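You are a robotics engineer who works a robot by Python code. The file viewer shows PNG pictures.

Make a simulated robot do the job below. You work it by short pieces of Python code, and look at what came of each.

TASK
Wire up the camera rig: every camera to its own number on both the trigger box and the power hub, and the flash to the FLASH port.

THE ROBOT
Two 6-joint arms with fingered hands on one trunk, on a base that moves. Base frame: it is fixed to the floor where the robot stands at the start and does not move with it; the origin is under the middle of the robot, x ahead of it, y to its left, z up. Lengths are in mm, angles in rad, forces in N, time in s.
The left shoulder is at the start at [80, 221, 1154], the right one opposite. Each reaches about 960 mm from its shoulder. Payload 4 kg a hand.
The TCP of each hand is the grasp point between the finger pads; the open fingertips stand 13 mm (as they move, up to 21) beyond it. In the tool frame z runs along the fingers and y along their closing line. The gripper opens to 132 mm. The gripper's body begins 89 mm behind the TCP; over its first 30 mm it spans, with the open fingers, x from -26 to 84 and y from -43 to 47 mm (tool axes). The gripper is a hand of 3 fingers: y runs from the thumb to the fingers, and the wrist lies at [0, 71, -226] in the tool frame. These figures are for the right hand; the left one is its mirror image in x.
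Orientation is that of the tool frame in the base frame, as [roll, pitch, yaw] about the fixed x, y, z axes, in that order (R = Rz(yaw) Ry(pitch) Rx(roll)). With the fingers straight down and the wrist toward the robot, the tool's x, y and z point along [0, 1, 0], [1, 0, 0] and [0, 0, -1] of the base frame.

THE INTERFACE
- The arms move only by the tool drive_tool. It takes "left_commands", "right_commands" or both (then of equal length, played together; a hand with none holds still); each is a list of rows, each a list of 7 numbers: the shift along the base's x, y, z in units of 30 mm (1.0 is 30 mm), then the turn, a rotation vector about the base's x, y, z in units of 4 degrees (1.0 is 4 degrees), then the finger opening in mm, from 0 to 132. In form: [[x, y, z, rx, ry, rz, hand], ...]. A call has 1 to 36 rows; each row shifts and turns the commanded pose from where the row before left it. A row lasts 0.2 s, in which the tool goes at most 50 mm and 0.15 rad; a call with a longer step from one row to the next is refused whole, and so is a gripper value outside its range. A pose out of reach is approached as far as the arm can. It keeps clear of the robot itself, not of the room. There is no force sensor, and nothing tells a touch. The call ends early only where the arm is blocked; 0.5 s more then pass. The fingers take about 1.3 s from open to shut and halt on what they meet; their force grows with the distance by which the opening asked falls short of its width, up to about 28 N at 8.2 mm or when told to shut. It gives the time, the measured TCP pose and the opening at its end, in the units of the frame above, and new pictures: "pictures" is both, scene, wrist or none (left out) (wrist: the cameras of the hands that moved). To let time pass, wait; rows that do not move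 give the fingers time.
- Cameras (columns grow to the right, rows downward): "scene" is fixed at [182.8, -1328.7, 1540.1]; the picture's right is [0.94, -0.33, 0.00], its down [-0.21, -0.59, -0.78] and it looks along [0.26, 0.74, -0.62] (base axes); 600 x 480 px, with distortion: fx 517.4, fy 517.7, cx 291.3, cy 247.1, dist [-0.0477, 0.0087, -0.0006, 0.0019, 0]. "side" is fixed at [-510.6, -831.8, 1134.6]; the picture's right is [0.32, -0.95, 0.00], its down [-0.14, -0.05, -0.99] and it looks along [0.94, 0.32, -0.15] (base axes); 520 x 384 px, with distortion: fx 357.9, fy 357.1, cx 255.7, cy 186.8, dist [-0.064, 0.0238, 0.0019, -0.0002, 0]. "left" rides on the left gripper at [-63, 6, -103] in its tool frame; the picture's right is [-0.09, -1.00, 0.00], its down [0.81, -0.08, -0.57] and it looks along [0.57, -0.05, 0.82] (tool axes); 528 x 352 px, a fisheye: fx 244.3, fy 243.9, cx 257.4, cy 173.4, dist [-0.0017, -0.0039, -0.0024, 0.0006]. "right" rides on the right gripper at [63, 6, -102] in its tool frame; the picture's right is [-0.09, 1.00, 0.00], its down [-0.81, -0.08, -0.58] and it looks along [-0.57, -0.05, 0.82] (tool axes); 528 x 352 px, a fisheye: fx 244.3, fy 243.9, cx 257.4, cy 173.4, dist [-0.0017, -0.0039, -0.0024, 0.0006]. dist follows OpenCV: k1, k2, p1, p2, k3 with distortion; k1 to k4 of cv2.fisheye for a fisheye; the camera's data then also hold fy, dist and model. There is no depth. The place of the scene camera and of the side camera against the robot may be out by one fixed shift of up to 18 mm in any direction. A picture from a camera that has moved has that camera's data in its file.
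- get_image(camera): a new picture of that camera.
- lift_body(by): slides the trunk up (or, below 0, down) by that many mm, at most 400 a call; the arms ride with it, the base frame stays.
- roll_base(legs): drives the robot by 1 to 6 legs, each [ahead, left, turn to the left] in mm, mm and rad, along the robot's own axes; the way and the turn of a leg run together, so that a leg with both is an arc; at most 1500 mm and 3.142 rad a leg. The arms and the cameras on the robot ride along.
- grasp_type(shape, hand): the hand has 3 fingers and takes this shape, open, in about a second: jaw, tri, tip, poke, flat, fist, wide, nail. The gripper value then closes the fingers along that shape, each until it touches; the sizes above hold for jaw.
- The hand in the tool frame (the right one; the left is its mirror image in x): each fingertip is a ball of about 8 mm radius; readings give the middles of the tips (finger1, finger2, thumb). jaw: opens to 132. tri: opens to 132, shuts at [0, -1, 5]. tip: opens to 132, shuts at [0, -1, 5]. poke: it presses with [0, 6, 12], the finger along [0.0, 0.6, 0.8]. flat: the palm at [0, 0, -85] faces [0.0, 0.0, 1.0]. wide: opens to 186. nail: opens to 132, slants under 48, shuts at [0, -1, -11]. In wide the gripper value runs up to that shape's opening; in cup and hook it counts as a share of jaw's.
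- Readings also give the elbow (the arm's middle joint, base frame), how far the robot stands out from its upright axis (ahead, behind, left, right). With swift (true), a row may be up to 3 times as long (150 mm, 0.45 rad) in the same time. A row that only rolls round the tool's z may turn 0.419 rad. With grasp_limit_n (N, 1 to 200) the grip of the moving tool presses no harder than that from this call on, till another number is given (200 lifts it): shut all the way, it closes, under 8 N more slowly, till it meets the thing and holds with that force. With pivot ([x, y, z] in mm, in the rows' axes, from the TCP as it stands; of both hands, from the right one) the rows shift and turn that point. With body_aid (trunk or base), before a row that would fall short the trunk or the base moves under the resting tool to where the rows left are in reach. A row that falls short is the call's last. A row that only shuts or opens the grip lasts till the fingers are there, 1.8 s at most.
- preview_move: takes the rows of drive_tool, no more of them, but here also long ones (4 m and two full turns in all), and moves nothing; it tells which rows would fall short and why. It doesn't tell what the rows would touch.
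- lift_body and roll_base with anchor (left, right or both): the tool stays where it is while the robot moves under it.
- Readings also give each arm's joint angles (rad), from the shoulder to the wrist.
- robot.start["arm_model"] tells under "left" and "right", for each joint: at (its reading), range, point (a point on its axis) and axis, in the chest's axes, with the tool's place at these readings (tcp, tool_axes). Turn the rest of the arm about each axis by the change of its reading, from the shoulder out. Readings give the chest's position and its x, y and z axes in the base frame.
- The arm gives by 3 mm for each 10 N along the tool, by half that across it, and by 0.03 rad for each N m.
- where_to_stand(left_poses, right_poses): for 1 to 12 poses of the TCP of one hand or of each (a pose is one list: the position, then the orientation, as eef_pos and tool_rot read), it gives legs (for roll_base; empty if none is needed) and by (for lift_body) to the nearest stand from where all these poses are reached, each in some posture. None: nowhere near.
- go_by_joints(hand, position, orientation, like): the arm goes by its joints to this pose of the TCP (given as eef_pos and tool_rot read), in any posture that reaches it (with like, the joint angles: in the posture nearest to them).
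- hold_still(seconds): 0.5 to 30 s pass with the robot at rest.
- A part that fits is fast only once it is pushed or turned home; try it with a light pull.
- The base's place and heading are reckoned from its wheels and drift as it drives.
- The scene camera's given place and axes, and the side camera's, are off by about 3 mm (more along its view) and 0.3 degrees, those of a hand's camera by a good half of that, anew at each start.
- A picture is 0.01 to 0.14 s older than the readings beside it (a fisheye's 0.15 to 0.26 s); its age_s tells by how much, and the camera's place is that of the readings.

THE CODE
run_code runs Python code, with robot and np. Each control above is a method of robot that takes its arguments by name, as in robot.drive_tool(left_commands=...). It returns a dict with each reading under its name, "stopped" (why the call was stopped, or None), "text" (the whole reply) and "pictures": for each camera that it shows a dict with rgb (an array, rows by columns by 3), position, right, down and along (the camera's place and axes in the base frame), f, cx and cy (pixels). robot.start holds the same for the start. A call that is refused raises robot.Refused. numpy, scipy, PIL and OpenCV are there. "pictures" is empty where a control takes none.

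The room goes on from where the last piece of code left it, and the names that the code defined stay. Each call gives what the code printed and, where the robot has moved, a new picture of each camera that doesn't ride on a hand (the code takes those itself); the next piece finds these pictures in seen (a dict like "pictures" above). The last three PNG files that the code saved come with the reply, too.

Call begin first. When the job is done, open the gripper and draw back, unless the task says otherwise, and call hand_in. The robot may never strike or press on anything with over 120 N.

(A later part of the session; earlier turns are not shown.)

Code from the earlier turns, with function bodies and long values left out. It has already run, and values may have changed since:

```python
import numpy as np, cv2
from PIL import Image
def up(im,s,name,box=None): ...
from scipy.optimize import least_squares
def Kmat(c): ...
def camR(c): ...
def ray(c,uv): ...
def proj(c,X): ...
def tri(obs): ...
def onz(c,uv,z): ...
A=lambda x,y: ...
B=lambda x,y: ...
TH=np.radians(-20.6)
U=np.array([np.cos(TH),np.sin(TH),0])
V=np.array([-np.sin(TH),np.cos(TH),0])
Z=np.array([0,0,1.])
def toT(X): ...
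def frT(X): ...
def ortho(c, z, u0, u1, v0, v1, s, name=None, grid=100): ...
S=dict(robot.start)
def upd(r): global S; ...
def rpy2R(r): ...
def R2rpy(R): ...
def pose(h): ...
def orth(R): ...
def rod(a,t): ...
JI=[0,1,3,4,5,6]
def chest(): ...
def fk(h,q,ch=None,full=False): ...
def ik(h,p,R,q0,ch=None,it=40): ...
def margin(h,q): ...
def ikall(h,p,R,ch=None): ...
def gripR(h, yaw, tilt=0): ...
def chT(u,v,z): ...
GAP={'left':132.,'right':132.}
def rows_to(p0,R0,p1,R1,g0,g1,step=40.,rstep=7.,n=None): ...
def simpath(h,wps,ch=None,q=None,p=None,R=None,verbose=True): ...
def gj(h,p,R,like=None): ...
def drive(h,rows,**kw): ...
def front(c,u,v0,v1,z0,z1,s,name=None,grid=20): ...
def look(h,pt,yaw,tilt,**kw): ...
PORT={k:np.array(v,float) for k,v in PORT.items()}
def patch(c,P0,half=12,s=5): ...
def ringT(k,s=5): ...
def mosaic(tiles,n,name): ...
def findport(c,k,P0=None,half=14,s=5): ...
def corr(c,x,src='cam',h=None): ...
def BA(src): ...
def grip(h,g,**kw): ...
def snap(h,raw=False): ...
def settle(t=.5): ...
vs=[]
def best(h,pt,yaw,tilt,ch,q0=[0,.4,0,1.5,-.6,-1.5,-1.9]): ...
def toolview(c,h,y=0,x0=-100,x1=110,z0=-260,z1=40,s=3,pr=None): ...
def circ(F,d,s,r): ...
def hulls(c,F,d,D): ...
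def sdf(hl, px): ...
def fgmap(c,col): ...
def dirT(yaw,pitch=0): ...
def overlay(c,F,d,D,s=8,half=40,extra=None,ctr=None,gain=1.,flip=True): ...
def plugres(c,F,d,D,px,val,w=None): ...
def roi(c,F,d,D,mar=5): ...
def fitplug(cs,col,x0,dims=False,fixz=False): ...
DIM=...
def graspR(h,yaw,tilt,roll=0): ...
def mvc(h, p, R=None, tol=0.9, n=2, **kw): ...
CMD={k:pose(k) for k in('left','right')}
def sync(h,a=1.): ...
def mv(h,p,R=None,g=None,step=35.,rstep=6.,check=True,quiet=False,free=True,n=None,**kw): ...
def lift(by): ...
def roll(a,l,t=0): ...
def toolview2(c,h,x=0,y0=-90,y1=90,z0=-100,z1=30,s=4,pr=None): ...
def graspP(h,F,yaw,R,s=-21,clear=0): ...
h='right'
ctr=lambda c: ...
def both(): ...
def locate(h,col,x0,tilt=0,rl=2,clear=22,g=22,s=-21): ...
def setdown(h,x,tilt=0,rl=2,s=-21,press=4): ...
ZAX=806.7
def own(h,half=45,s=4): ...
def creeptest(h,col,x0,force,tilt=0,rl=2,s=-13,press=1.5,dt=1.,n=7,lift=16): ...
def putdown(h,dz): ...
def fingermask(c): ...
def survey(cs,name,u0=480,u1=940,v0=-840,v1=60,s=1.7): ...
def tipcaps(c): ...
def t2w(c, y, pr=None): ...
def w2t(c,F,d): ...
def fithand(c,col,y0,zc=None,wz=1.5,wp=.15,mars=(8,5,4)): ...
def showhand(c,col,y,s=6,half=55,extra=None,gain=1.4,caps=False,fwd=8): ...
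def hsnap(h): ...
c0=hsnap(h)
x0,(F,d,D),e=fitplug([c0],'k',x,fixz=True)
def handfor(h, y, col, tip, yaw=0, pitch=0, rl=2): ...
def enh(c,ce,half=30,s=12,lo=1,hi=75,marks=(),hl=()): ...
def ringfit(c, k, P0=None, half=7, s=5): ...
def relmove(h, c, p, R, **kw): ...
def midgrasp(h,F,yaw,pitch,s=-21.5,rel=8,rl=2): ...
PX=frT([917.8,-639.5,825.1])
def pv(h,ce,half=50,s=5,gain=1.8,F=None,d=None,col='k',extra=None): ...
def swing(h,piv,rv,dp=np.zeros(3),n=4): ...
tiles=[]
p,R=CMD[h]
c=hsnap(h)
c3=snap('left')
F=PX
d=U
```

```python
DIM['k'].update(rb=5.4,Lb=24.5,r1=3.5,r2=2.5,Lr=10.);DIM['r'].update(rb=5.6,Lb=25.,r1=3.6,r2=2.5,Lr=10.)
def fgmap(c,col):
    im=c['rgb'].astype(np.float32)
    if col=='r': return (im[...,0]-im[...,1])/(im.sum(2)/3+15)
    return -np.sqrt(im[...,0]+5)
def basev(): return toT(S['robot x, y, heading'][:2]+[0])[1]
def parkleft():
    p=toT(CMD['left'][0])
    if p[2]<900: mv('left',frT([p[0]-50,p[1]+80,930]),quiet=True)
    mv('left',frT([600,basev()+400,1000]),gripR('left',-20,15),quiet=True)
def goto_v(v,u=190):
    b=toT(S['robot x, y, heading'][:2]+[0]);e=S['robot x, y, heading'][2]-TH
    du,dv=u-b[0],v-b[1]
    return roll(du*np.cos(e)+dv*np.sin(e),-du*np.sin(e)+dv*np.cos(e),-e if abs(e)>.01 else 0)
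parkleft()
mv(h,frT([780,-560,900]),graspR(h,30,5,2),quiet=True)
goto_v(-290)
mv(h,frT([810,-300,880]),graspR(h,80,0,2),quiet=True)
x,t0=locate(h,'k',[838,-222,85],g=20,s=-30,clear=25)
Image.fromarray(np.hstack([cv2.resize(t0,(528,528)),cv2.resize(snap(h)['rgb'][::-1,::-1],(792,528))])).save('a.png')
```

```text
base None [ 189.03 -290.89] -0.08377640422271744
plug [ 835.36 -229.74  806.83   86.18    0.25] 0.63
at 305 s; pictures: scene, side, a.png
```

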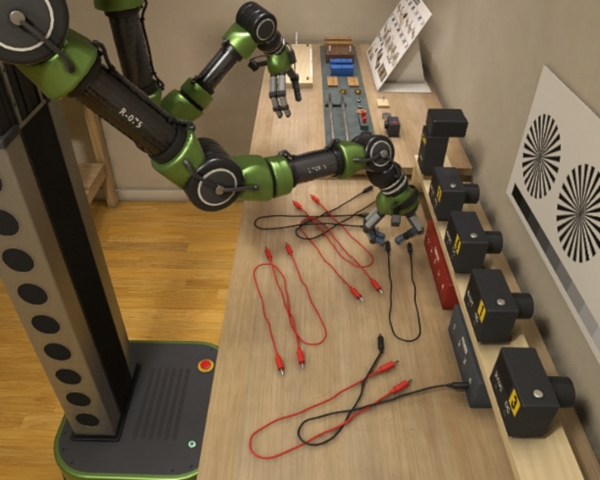

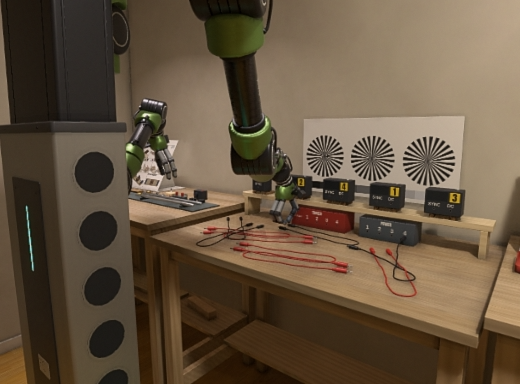

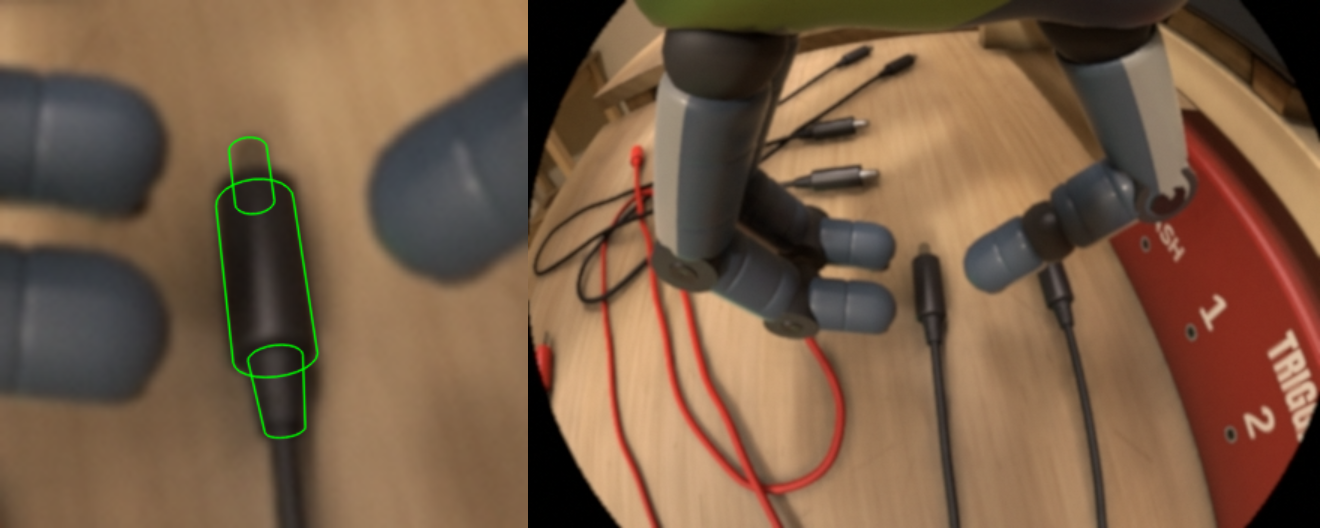

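```python
def hulls4(c,F,d,D):
    segs=[(0,D['rb'],-D['Lb'],D['rb']),(-D['Lb'],D['r1'],-D['Lb']-D['Lr'],D['r2']),(0,D['rp'],D['Lp'],D['rp']),(-D['Lb']-D['Lr'],1.8,-D['Lb']-D['Lr']-20,1.8)]
    return [cv2.convexHull(proj(c,np.r_[circ(F,d,s0,r0),circ(F,d,s1,r1)]).astype(np.float32))[:,0] for s0,r0,s1,r1 in segs]
def plugres(c,F,d,D,px,val,w=None):
    hb,hr,hp,hc=hulls4(c,F,d,D)
    sb=np.minimum(np.minimum(sdf(hb,px),sdf(hr,px)),sdf(hc,px))
    m=1/(1+np.exp(np.clip(sb/.55,-30,30)));mp=(1-m)/(1+np.exp(np.clip(sdf(hp,px)/.55,-30,30)))
    q=(px-px.mean(0))/30
    A=np.c_[m,mp,1-m,(1-m)*q[:,0],(1-m)*q[:,1],(1-m)*q[:,0]**2]
    co=np.linalg.lstsq(A,val,rcond=1e-4)[0]
    return (A@co-val)/val.std()
def fgmap(c,col):
    im=c['rgb'].astype(np.float32)
    if col=='r': return im[...,0]-1.45*im[...,1]
    return im[...,0]-im[...,2]*.8
c=snap(h)
for nm,cs,col,xx in[('now',[c],'k',x),('c0',[c0],'k',x0),('vs0',[vs[0]],'k',[758,-511,ZAX,62,0]),('vs1',[vs[1]],'k',[758,-511,ZAX,62,0]),('vs2',[vs[2]],'k',[722,-480,ZAX,69,0]),('r0',[vs[0]],'r',[795,-577,ZAX,34,0]),('r1',[vs[1]],'r',[795,-577,ZAX,34,0])]:
    xx=list(xx[:5]);xx[2]=ZAX;xx[4]=0
    r_=fitplug(cs,col,xx,dims=True,fixz=True);print(nm,r_[0],'%.2f'%r_[2])
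```

```text
now [ 835.63 -228.59  806.7    85.99   -0.05    5.96   24.76    5.64    1.84   15.83] 0.26
c0 [ 758.33 -470.11  806.7    62.54   -0.06    5.81   25.04    4.49    2.28   10.4 ] 0.22
vs0 [ 758.24 -512.1   806.7    62.41   -0.03    5.8    25.11    4.37    2.4    10.81] 0.16
vs1 [ 757.38 -511.27  806.7    62.51   -0.01    5.76   25.19    4.46    2.34   10.88] 0.19
vs2 [ 721.87 -479.05  806.7    68.35   -0.19    5.96   25.6     4.46    2.54   10.65] 0.28
r0 [ 795.8  -578.51  806.7    33.98   -0.03    5.61   25.48    3.96    2.51   10.91] 0.17
r1 [ 795.28 -577.64  806.7    34.34   -0.      5.51   25.27    3.92    2.36   11.08] 0.19
at 305 s; pictures: none, as the robot has not moved
```

```python
DIM['k'].update(rb=5.8,Lb=25.1,r1=4.4,r2=2.35,Lr=10.8);DIM['r'].update(rb=5.55,Lb=25.3,r1=3.95,r2=2.4,Lr=10.9)
def fithand(c,col,y0,sx=.8,sz=.6,sp=4.,mars=(7,5,4),yi=None,keep=None):
    D=DIM[col];y=np.array(y0 if yi is None else yi,float);caps=tipcaps(c)
    zmid=lambda y:y[2]-(abs(y[0])-0)*np.sin(np.radians(y[4]))
    for mar in mars:
        F,d=t2w(c,y);px=roi(c,F,d,D,mar)
        ok=np.min([sdf(k,px) for k in caps],0)>1.5;px=px[ok];val=fgmap(c,col)[px[:,1],px[:,0]]
        def res(y):
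            F,d=t2w(c,y)
            return np.r_[plugres(c,F,d,D,px,val),(y[0]-y0[0])/sx*.7,(zmid(y)-zmid(y0))/sz*.7,(y[4]-y0[4])/sp*.7]
        s=least_squares(res,y,max_nfev=25,jac=lambda x:np.stack([(res(x+np.eye(5)[i]*.1)-res(x-np.eye(5)[i]*.1))/.2 for i in range(5)],1));y=s.x
    return y,np.sqrt(np.mean(s.fun**2))
def pick(h,col,x,tilt=3,s=-17,force=3.5,rl=2,up_=32,press=1.5):
    global C0,C1
    setdown(h,x,tilt,rl,s,press)
    C0=hsnap(h);x0,(F,d,D),e=fitplug([C0],col,[x[0],x[1],C0['tcp'][2]+7.7,x[3],0],fixz=True);y0=w2t(C0,F,d);print('before closing',y0,'%.2f'%e)
    grip(h,0,grasp_limit_n=force)
    if S[h+'_finger_gap']>12: grip(h,0)
    p,R=CMD[h];mv(h,p+Z*up_,R,step=8,quiet=True);settle()
    C1=hsnap(h);y1,e=fithand(C1,col,y0,yi=[y0[0],-.3,y0[2],-1,y0[4]]);print('in hand',y1,'%.2f'%e,S[h+'_finger_gap'],S[h+'_fingertips'])
    Image.fromarray(np.hstack([showhand(C0,col,y0,s=5),showhand(C1,col,y1,s=5)])).save('a.png')
    return y1
x=fitplug([c],'k',x,fixz=True)[0];print(x)
yh=pick(h,'k',x,tilt=3,s=-18)
```

```text
[ 835.57 -228.87  806.86   86.03    0.3 ]
right at [ 833.46 -245.77  798.8 ] err [0.15 0.47 1.78] [ 0.02 -0.25  0.01] gap 20.7 t 307.1
[[12.0, 16.4, -11.5], [-12.0, 17.7, -10.7], [-0.2, -18.9, -12.7]]
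before closing [-16.94  -0.02  -6.9   -0.18   2.94] 0.31
in hand [-16.92  -1.26  -7.1   -5.98   1.72] 0.17 6.7 [[11.7, 11.0, -10.4], [-12.3, 10.6, -10.5], [0.3, -12.1, -11.2]]
at 310 s; pictures: scene, side, a.png
```

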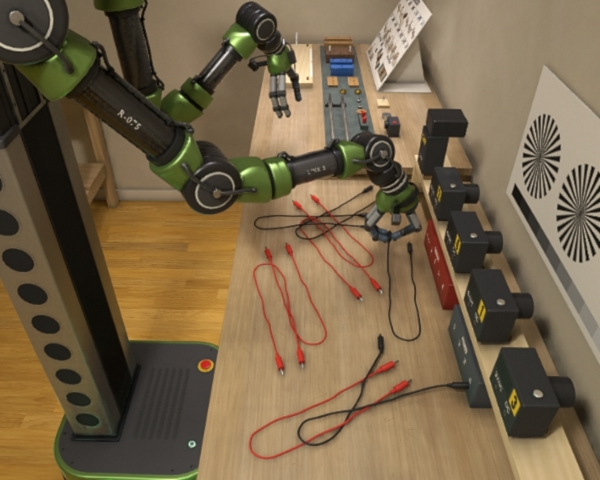

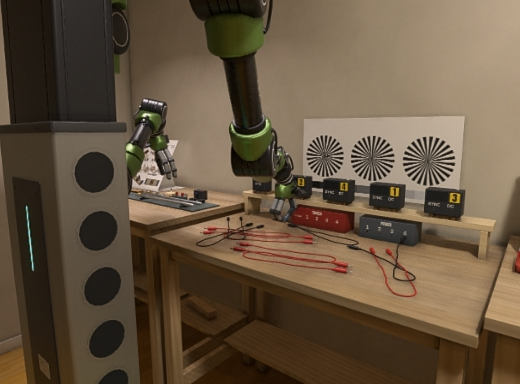

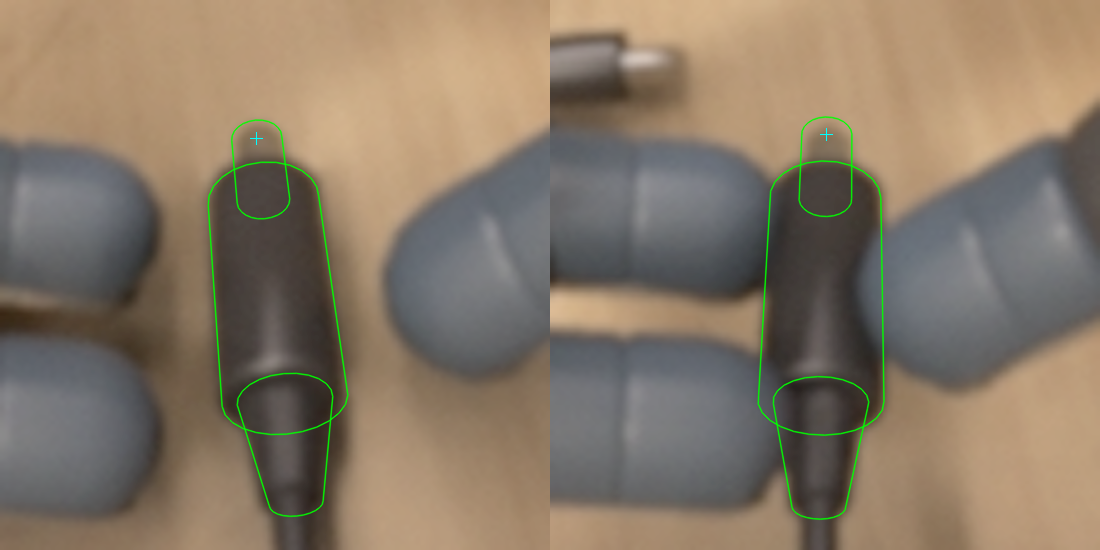

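```python
def path(h,wps,step=20.,rstep=4.,free=True):
    # one smooth call through several poses
    q,w,e=simpath(h,wps,verbose=False)
    if e>.01: raise Exception('unreachable path margin %.2f err %.3f %s'%(w,e,q[JI]))
    p0,R0=CMD[h];rows=[]
    for p,R in wps: rows+=rows_to(p0,R0,p,R,None,GAP[h],step,rstep);p0,R0=p,R
    r=drive(h,rows);CMD[h]=(p0,R0)
    if r['stopped']: sync(h);raise Exception('stopped '+str(r['stopped']))
    if free: sync(h,.3)
    print('path end',toT(pose(h)[0]),'gap',S[h+'_finger_gap'],'t',S['time_s'])
def W(h,u,v,z,yaw,tilt=3,rl=2): return frT([u,v,z]),graspR(h,yaw,tilt,rl)
path(h,[W(h,800,-280,880,65),W(h,790,-430,890,30),W(h,820,-600,860,6)])
settle();C2=hsnap(h);yh2,e=fithand(C2,'k',yh);print(yh2,e)
for k in('P3','P2','P1'): print(k,findport(C2,k)[:2],ringfit(C2,k,half=8))
Image.fromarray(np.hstack([showhand(C2,'k',yh2,s=5),cv2.resize(C2['rgb'][::-1,::-1],(825,550))])).save('a.png')
```

```text
path end [ 821.73 -600.8   861.5 ] gap 0.0 t 315.6
[-14.87  -5.36  -3.73  -7.67  10.91] 0.31482011307893754
P3 (array([ 917.84, -600.77,  826.15]), 0.8953368067741394) (array([ 917.84, -600.77,  826.15]), 0.844862699508667)
P2 (array([ 918.59, -560.47,  825.89]), 0.5877929925918579) (array([ 918.59, -560.47,  825.69]), 0.8406910300254822)
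P1 (array([ 920.18, -523.54,  826.46]), 0.27588263154029846) (array([ 920.18, -523.54,  828.66]), 0.22227996587753296)
at 316 s; pictures: scene, side, a.png
```

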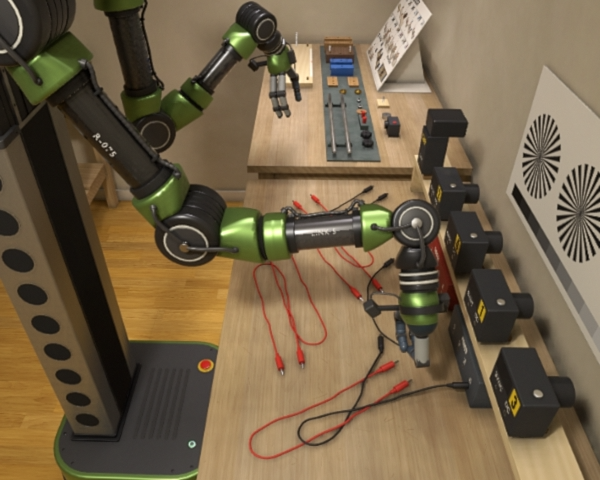

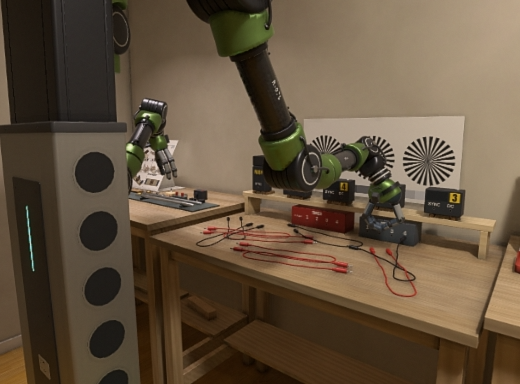

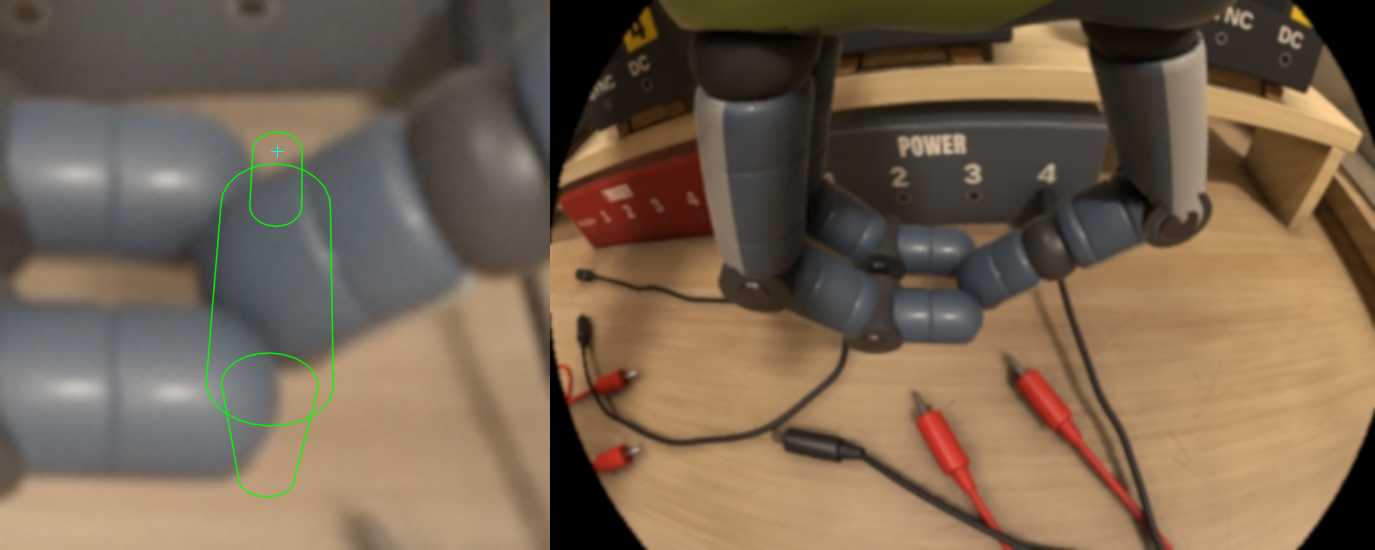

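```python
mv(h,frT([800,-520,890]),graspR(h,20,5,2),g=132,grasp_limit_n=200,quiet=True);settle()
c=snap(h)
survey([c],'a.png',700,940,-680,-300,3);
```

```text
at 320 s; pictures: scene, side, a.png
```

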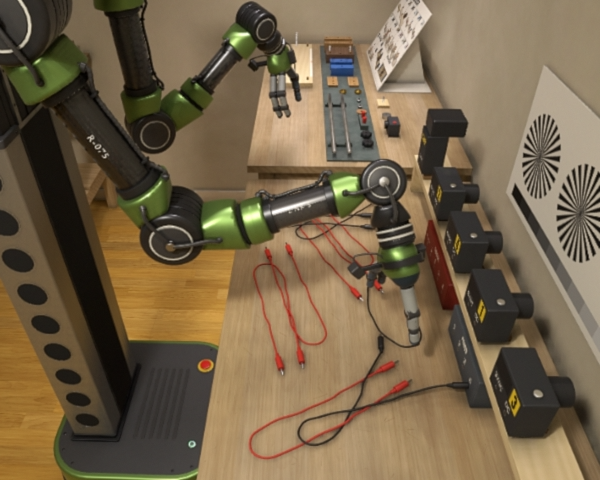

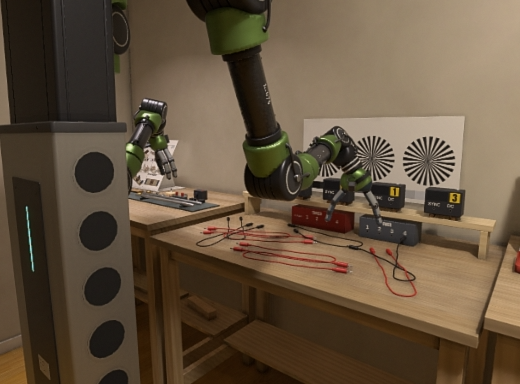

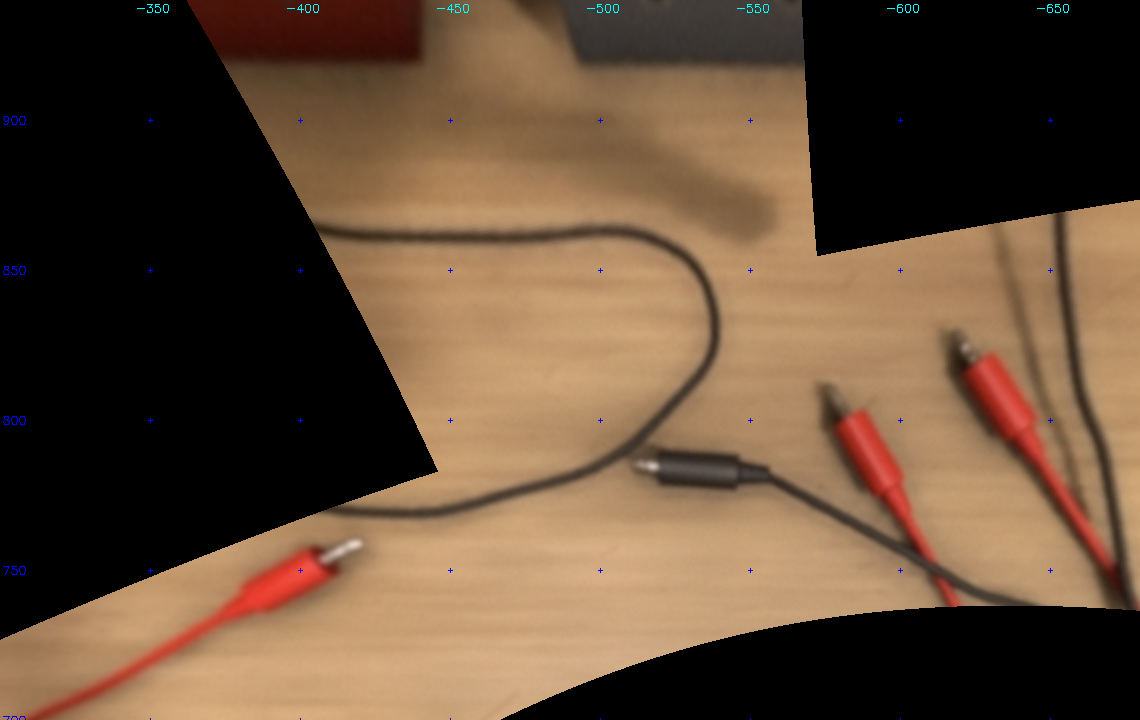

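```python
mv(h,frT([800,-370,900]),graspR(h,60,0,2),quiet=True);settle()
c=snap(h)
survey([c],'a.png',700,940,-480,-180,3);
```

```text
at 322 s; pictures: scene, side, a.png
```

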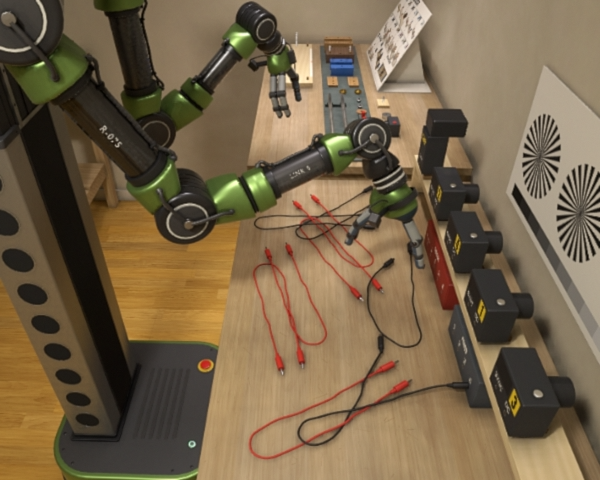

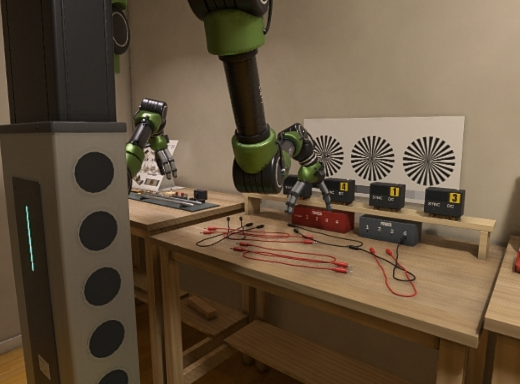

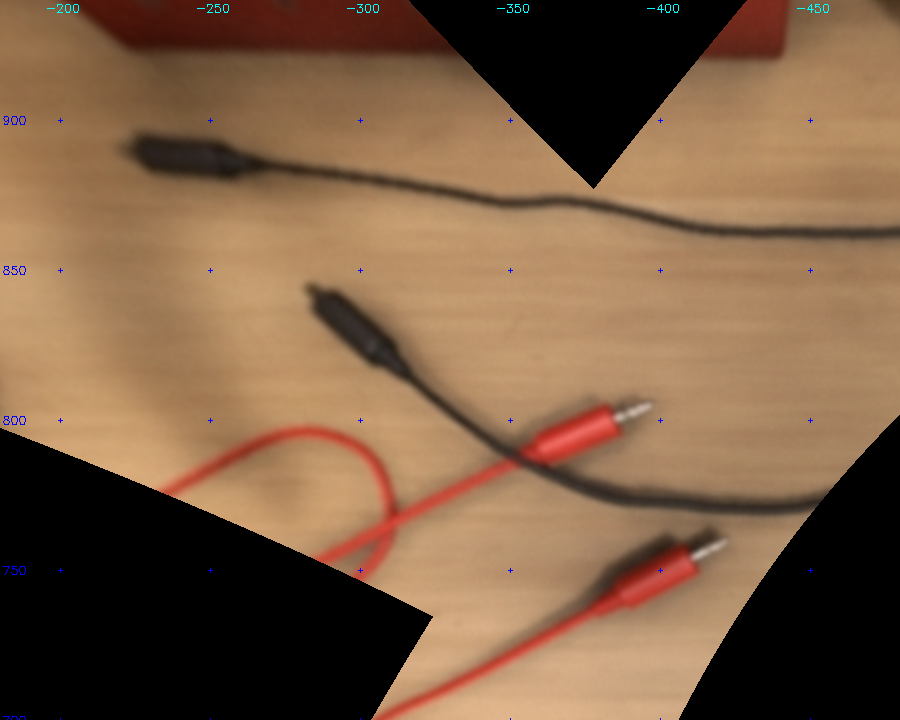

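```python
x,t0=locate(h,'k',[838,-288,45],s=-20)
yh=pick(h,'k',x,tilt=0,s=-13.5,force=4)
tiles=[showhand(C1,'k',yh,s=3,half=55)];y=yh
for wp in[W(h,800,-350,860,30,0),W(h,800,-430,865,15,0),W(h,810,-520,865,5,0),W(h,820,-600,855,0,0)]:
    path(h,[wp],step=25);settle();C2=hsnap(h)
    if S[h+'_finger_gap']<3: print('lost');break
    y,e=fithand(C2,'k',yh,sz=1.5,sp=8,yi=y);print(y,'%.2f'%e);tiles.append(showhand(C2,'k',y,s=3,half=55))
mosaic(tiles,5,'a.png')
```

```text
plug [ 837.41 -291.34  806.68   49.32   -0.08] 0.20
right at [ 828.31 -300.27  799.7 ] err [0.5  0.63 3.32] [-0.06  0.02  0.13] gap 22.2 t 326.3
[[12.3, 18.3, -9.8], [-12.4, 19.3, -11.1], [-0.3, -19.8, -12.2]]
before closing [-12.95   0.16  -7.73  -0.5    0.16] 0.23
in hand [-12.69   0.39  -7.86   1.54  -0.23] 0.19 8.2 [[11.9, 11.7, -11.4], [-11.6, 11.6, -11.1], [0.1, -13.3, -12.4]]
path end [ 799.57 -349.42  859.4 ] gap 8.2 t 331.1
[-13.28   0.46  -7.45   1.92  -1.09] 0.18
path end [ 800.51 -430.37  865.9 ] gap 8.2 t 332.9
[-13.07   0.3   -7.64   2.09  -0.16] 0.17
path end [ 809.43 -520.06  865.4 ] gap 8.6 t 334.9
[-12.44   0.24  -7.95   1.75   1.98] 0.29
path end [ 820.17 -599.78  855.4 ] gap 8.2 t 336.7
[-12.86   0.28  -8.03   1.71  -0.85] 0.21
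at 337 s; pictures: scene, side, a.png
```

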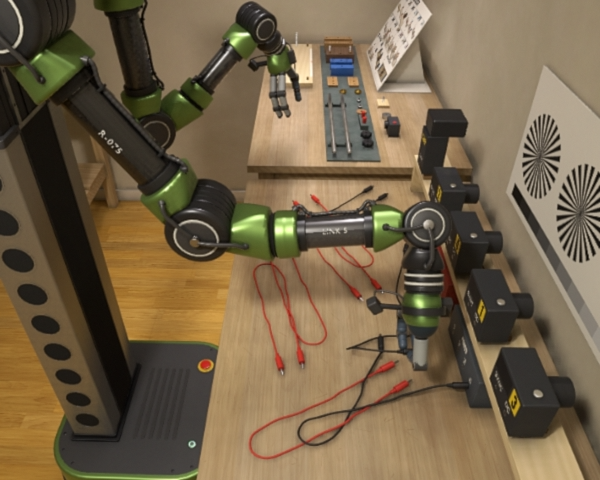

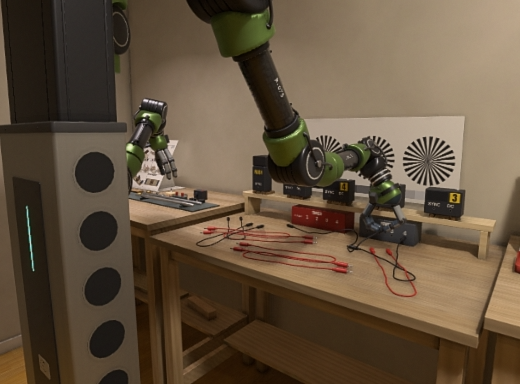

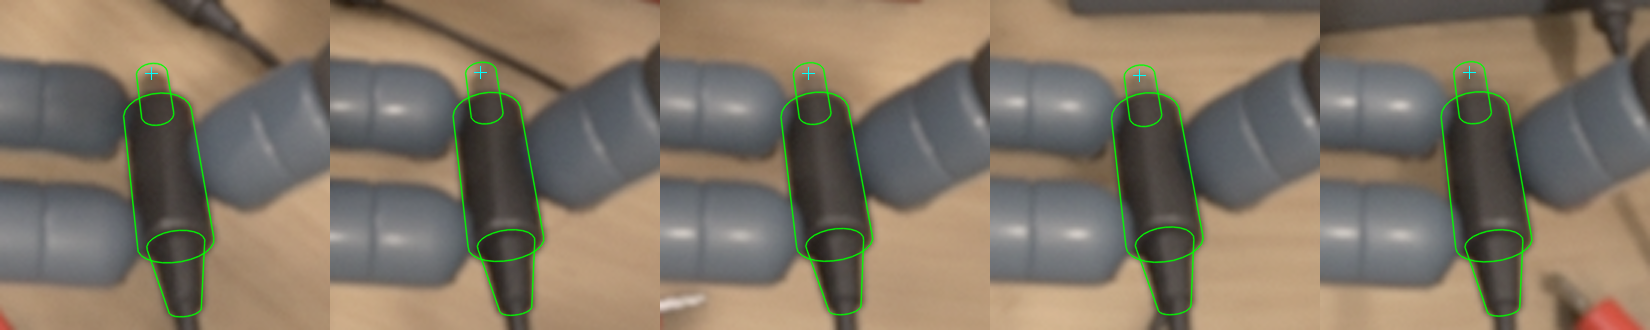

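```python
ZL,ZH=825.3,928.5
for k in PORT:
    PORT[k][2]=ZL if k[0] in'TP' else ZH
    PORT[k][0]=918.4+(PORT[k][1]+400)*.003
OFF=np.zeros(3)
def port_est(c,k,half=5,su=1.2,sz=.8,update=.6,P0=None,quiet=False):
    global OFF
    P0=PORT[k]+OFF if P0 is None else P0
    X,sco=ringfit(c,k,P0,half=half)
    o=toT(c['position']);r=(X-o)/np.linalg.norm(X-o)
    t=(r[2]*(P0[2]-X[2])/sz**2)/(r[0]**2/su**2+r[2]**2/sz**2)
    Y=X+t*r
    if not quiet: print('port',k,Y,'score %.2f'%sco,'shift',Y-P0)
    if sco>.55 and update: OFF[:2]+=update*(Y-P0)[:2]
    return frT(Y),sco
def aim(h,k,col,y,dist,pitch,c=None,yaw=0,rl=2,step=12,rstep=4,PXw=None,show=True,half=4):
    PXw=frT(PORT[k]+OFF) if PXw is None else PXw
    p,R=handfor(h,y,col,PXw-dirT(yaw,pitch)*dist,yaw,pitch,rl)
    if c is None: mv(h,p,R,step=step,rstep=rstep,quiet=True)
    else: relmove(h,c,p,R,step=step,rstep=rstep,quiet=True)
    settle();c=hsnap(h);PXw,sco=port_est(c,k,half=half)
    F,d=t2w(c,y);tip=F+d*DIM[col]['Lp'];e=PXw-tip;dd=dirT(yaw,pitch);al=e@dd
    print('  tip to port: along %.1f, left %.1f, up %.1f'%(al,e@np.cross(Z,dirT(yaw)),(e-al*dd)[2]),'gap',S[h+'_finger_gap'])
    return c,PXw
def showaim(c,y,col,PXw,name='a.png'):
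    F,d=t2w(c,y);tip=F+d*DIM[col]['Lp']
    Image.fromarray(np.hstack([enh(c,F+d*6,s=8,half=32,marks=[PXw,tip]),showhand(c,col,y,s=4,half=64,gain=1.7,extra=[PXw],fwd=14)])).save(name)
yh=np.array([-12.9,.3,-7.8,1.8,0.])
port_est(C2,'P3',half=8);port_est(C2,'P2',half=8)
c,PX=aim(h,'P3','k',yh,20,14)
c,PX=aim(h,'P3','k',yh,8,14,c,PXw=PX)
showaim(c,yh,'k',PX)
```

```text
port P3 [ 917.95 -600.37  825.38] score 0.84 shift [ 0.15 -0.8   0.08]
port P2 [ 918.16 -560.31  825.38] score 0.82 shift [ 0.15 -0.77  0.08]
port P3 [ 917.54 -600.09  824.94] score 0.89 shift [-0.44  0.42 -0.36]
  tip to port: along 20.2, left 0.2, up -0.7 gap 7.8
port P3 [ 916.97 -600.24  824.76] score 0.81 shift [-0.75  0.02 -0.54]
  tip to port: along 7.8, left 0.7, up 0.1 gap 7.8
at 343 s; pictures: scene, side, a.png
```

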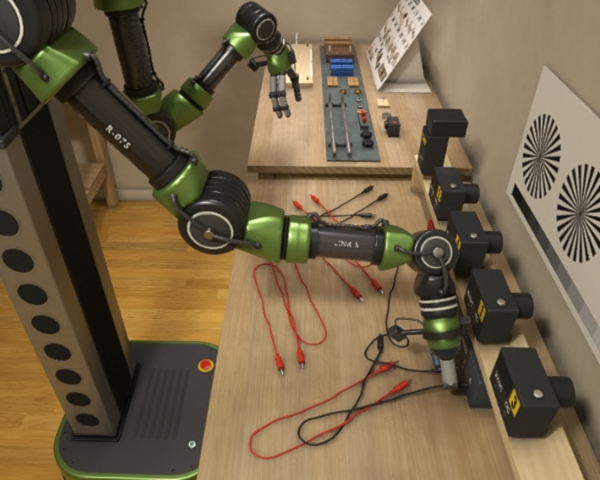

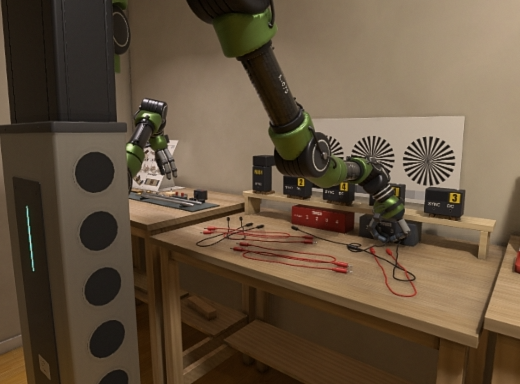

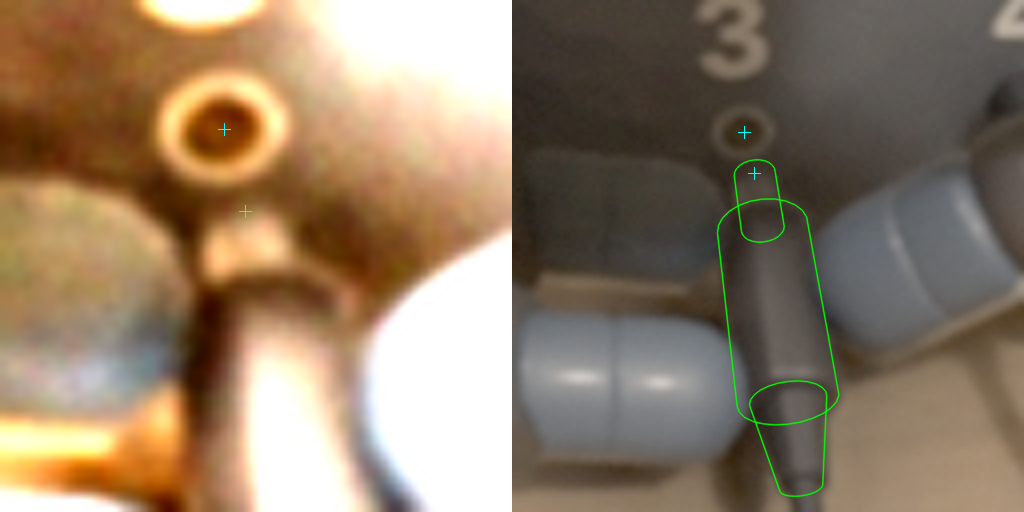

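```python
def poke(h,c,y,col,PXw,depth,pitch,force=None,yaw=0,rl=2,step=4):
    dd=dirT(yaw,pitch)
    p,R=handfor(h,y,col,PXw-dd*2,yaw,pitch,rl);relmove(h,c,p,R,step=6,quiet=True)
    p,R=CMD[h];kw={} if force is None else dict(grasp_limit_n=force)
    mv(h,p+dd*2+dirT(yaw,pitch/2)*depth,R,step=step/2,free=False,**kw)
    c=hsnap(h);F,d=t2w(c,y);print('  model tip rel. port',toT(F+d*DIM[col]['Lp']-PXw),S[h+'_fingertips'])
    return c
c=poke(h,c,yh,'k',PX,5,14,force=8)
showaim(c,yh,'k',PX)
```

```text
right at [ 900.83 -598.95  812.2 ] err [-2.16  0.    0.04] [ 0.05  0.09 -0.06] gap 6.8 t 345.3
  model tip rel. port [4.   0.45 0.41] [[11.5, 10.3, -10.6], [-11.3, 10.7, -11.3], [-0.8, -12.1, -12.0]]
at 345 s; pictures: scene, side, a.png
```

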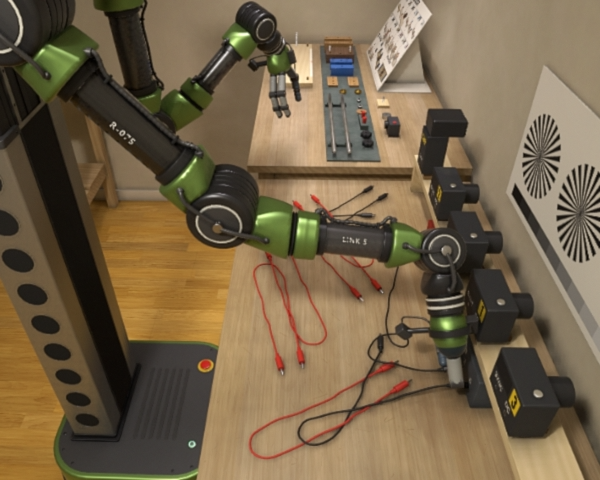

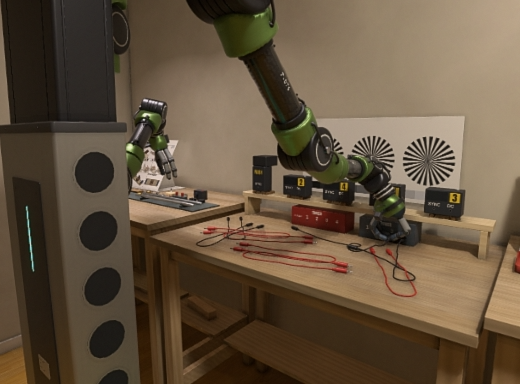

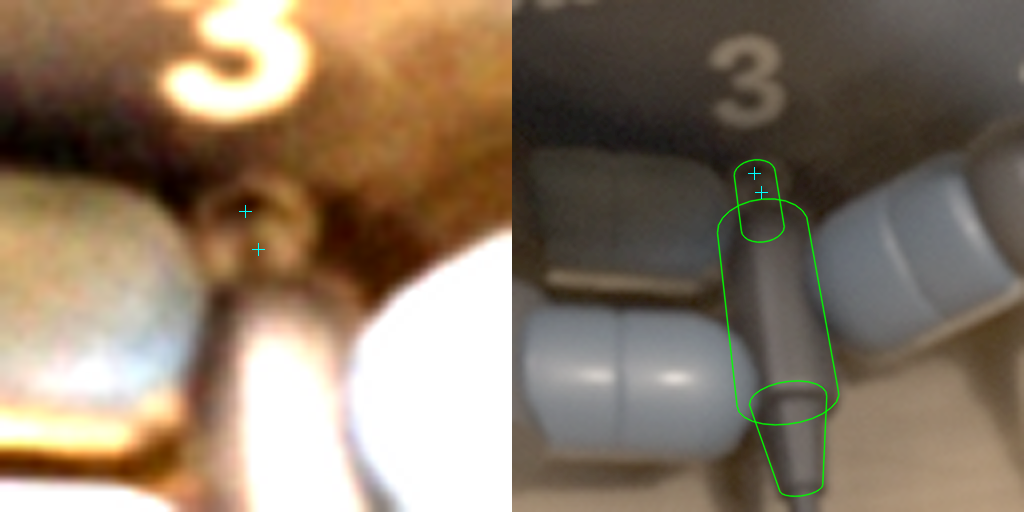

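```python
p,R=CMD[h];mv(h,p-U*1,R,free=False,quiet=True);grip(h,19,grasp_limit_n=200);settle()
c=hsnap(h);d=dirT(0,14);F=PX-d*6.8
t0=overlay(c,F,d,DIM['k'],s=5,half=55,gain=1.7,extra=[PX])
Image.fromarray(t0).save('a.png')
```

```text
at 348 s; pictures: scene, side, a.png
```

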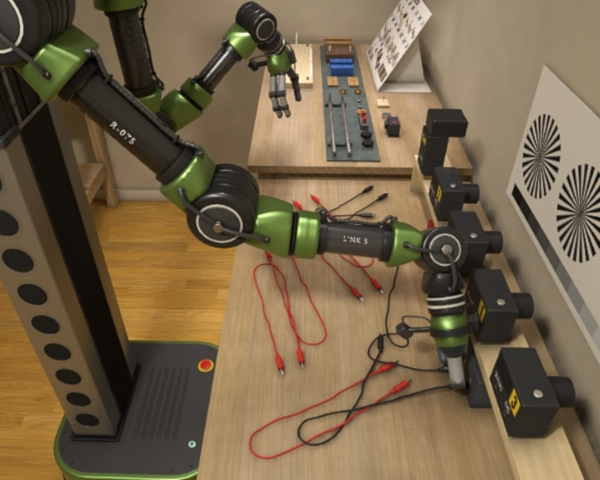

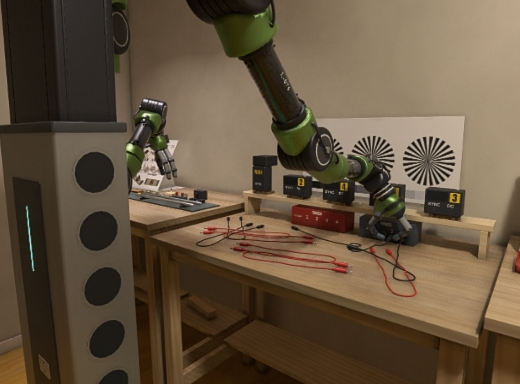

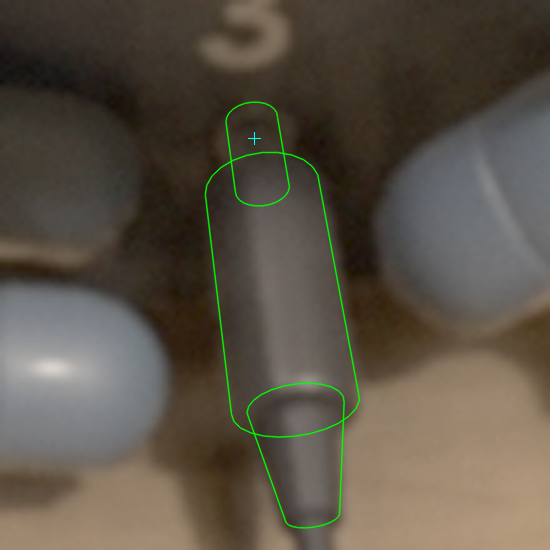

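```python
def regrasp(h,PXw,col,pitch,yaw,depth,rel=5,rl=-8,s=-21.5,g=17,c=None):
    d=dirT(yaw,pitch);F=PXw-d*(DIM[col]['Lp']-depth)
    p,R=midgrasp(h,F,yaw,pitch,s,rel,rl)
    if c is None: mv(h,p,R,step=4,rstep=3,g=g,quiet=True)
    else: relmove(h,c,p,R,step=4,rstep=3,g=g,quiet=True)
    settle();c=hsnap(h);print('  plug in tool',w2t(c,F,d))
    return c,overlay(c,F,d,DIM[col],s=4,half=55,gain=1.7,extra=[PXw])
def squeeze(h,f=12):
    grip(h,0,grasp_limit_n=4)
    if S[h+'_finger_gap']>11: grip(h,0)
    grip(h,0,grasp_limit_n=f)
c,t0=regrasp(h,PX,'k',16,1.5,2.5,c=c)
squeeze(h);t1=pv(h,PX-U*18,half=55,s=4)
swing(h,PX,V*15,U*1.5);t2=pv(h,PX-U*18,half=55,s=4)
mosaic([t0,t1,t2],3,'a.png')
```

```text
plug in tool [-21.54   0.3  -10.02  -2.09   5.28]
  gap 6.5 [[11.4, 10.6, -11.4], [-11.7, 11.5, -10.4], [-0.1, -12.3, -11.4]]
swing err [-0.75 -0.92 -0.28] 6.9
  gap 6.9 [[11.4, 10.6, -11.4], [-11.7, 11.5, -10.4], [0.0, -10.5, -13.2]]
at 353 s; pictures: scene, side, a.png
```

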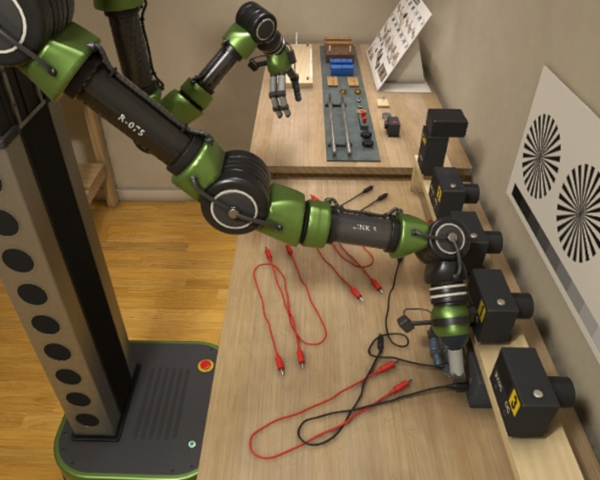

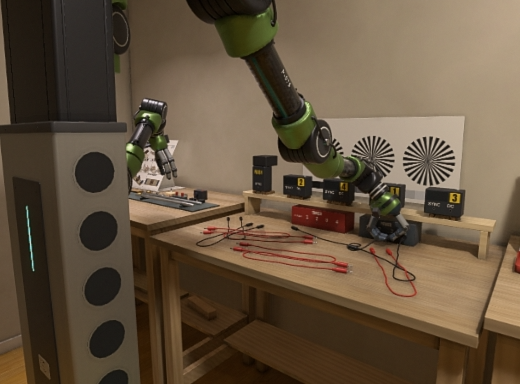

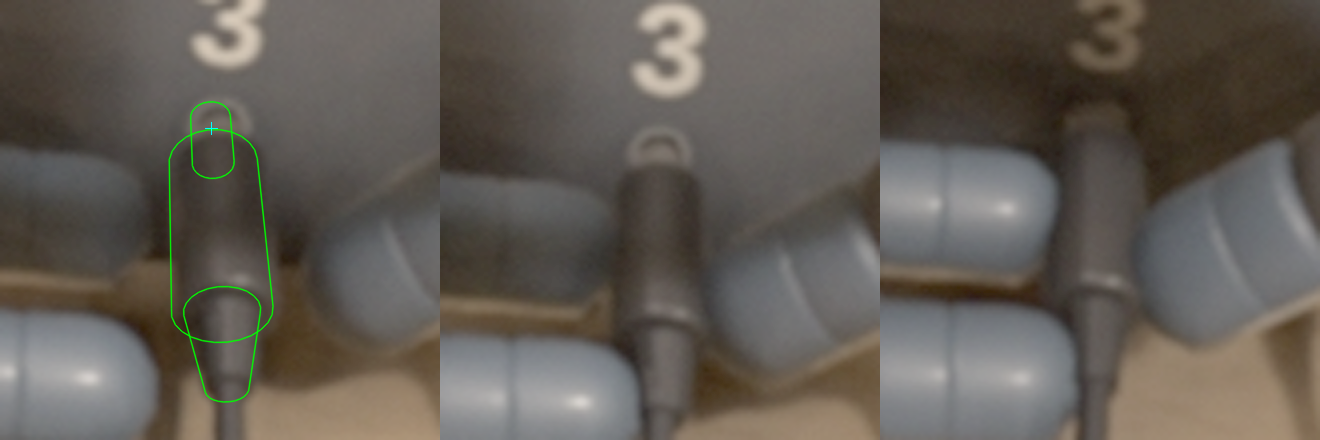

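```python
def pushhome(h,PXw,total,stepmm=2.5,lagmax=5.5,yaw=0,pics=True):
    tiles=[];d=dirT(yaw);lag0=0
    for i in range(int(np.ceil(total/stepmm))):
        p,R=CMD[h];mv(h,p+d*stepmm,R,step=1.3,free=False,quiet=True)
        c=hsnap(h);lag=(CMD[h][0]-c['tcp'])@d
        print('  push %.1f tcp-port %.1f lag %.1f gap %.1f'%((i+1)*stepmm,(c['tcp']-PXw)@U,lag,S[h+'_finger_gap']))
        tiles.append(overlay(c,None,d,DIM['k'],s=3,half=50,gain=1.7,ctr=PXw-U*16))
        if lag>lagmax: break
    return tiles,lag
tiles,lag=pushhome(h,PX,12.5)
mosaic(tiles,5,'a.png')
```

```text
push 2.5 tcp-port -25.5 lag 2.6 gap 6.9
  push 5.0 tcp-port -24.7 lag 4.4 gap 6.9
  push 7.5 tcp-port -22.2 lag 4.4 gap 7.0
  push 10.0 tcp-port -21.4 lag 6.1 gap 7.0
at 356 s; pictures: scene, side, a.png
```

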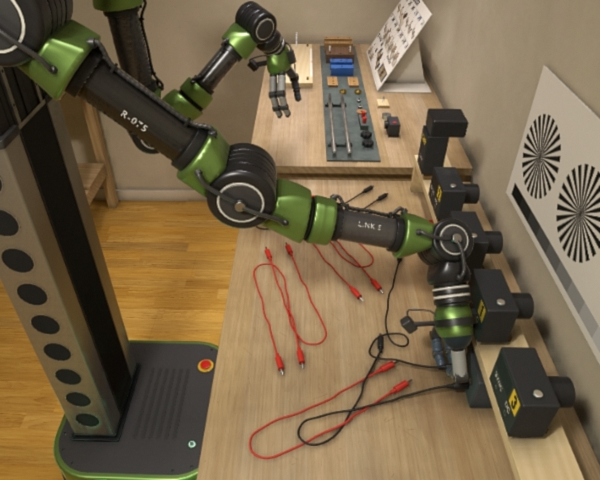

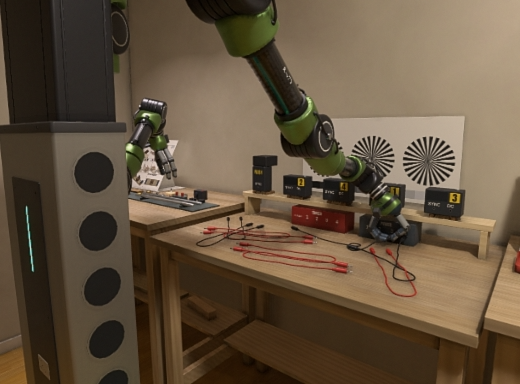

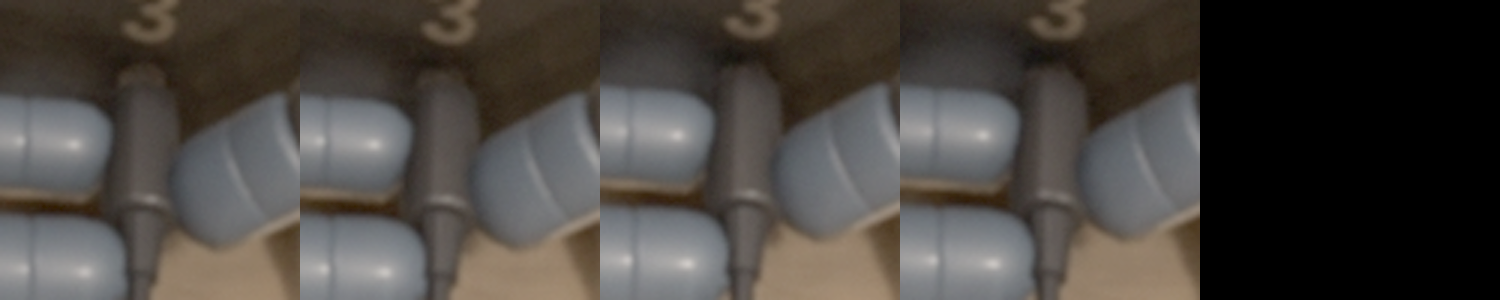

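```python
settle();c=hsnap(h)
X2,sco=ringfit(c,'P2',PORT['P2']+OFF,half=5);print(X2,sco,PORT['P2']+OFF)
c3=snap('scene');c4=snap('side')
Image.fromarray(np.hstack([overlay(c,PX,U,DIM['k'],s=7,half=50,gain=1.8),overlay(c3,None,U,DIM['k'],s=5,half=70,ctr=PX+Z*90,gain=1.5)])).save('a.png')
print(toT(c['tcp']-PX),w2t(c,PX,U))
```

```text
[ 917.39 -564.15  830.3 ] 0.1539831906557083 [ 917.39 -559.75  825.3 ]
[-21.21  -2.96 -14.61] [-22.7   -0.17 -12.53  -3.37   6.09]
at 357 s; pictures: scene, side, a.png
```

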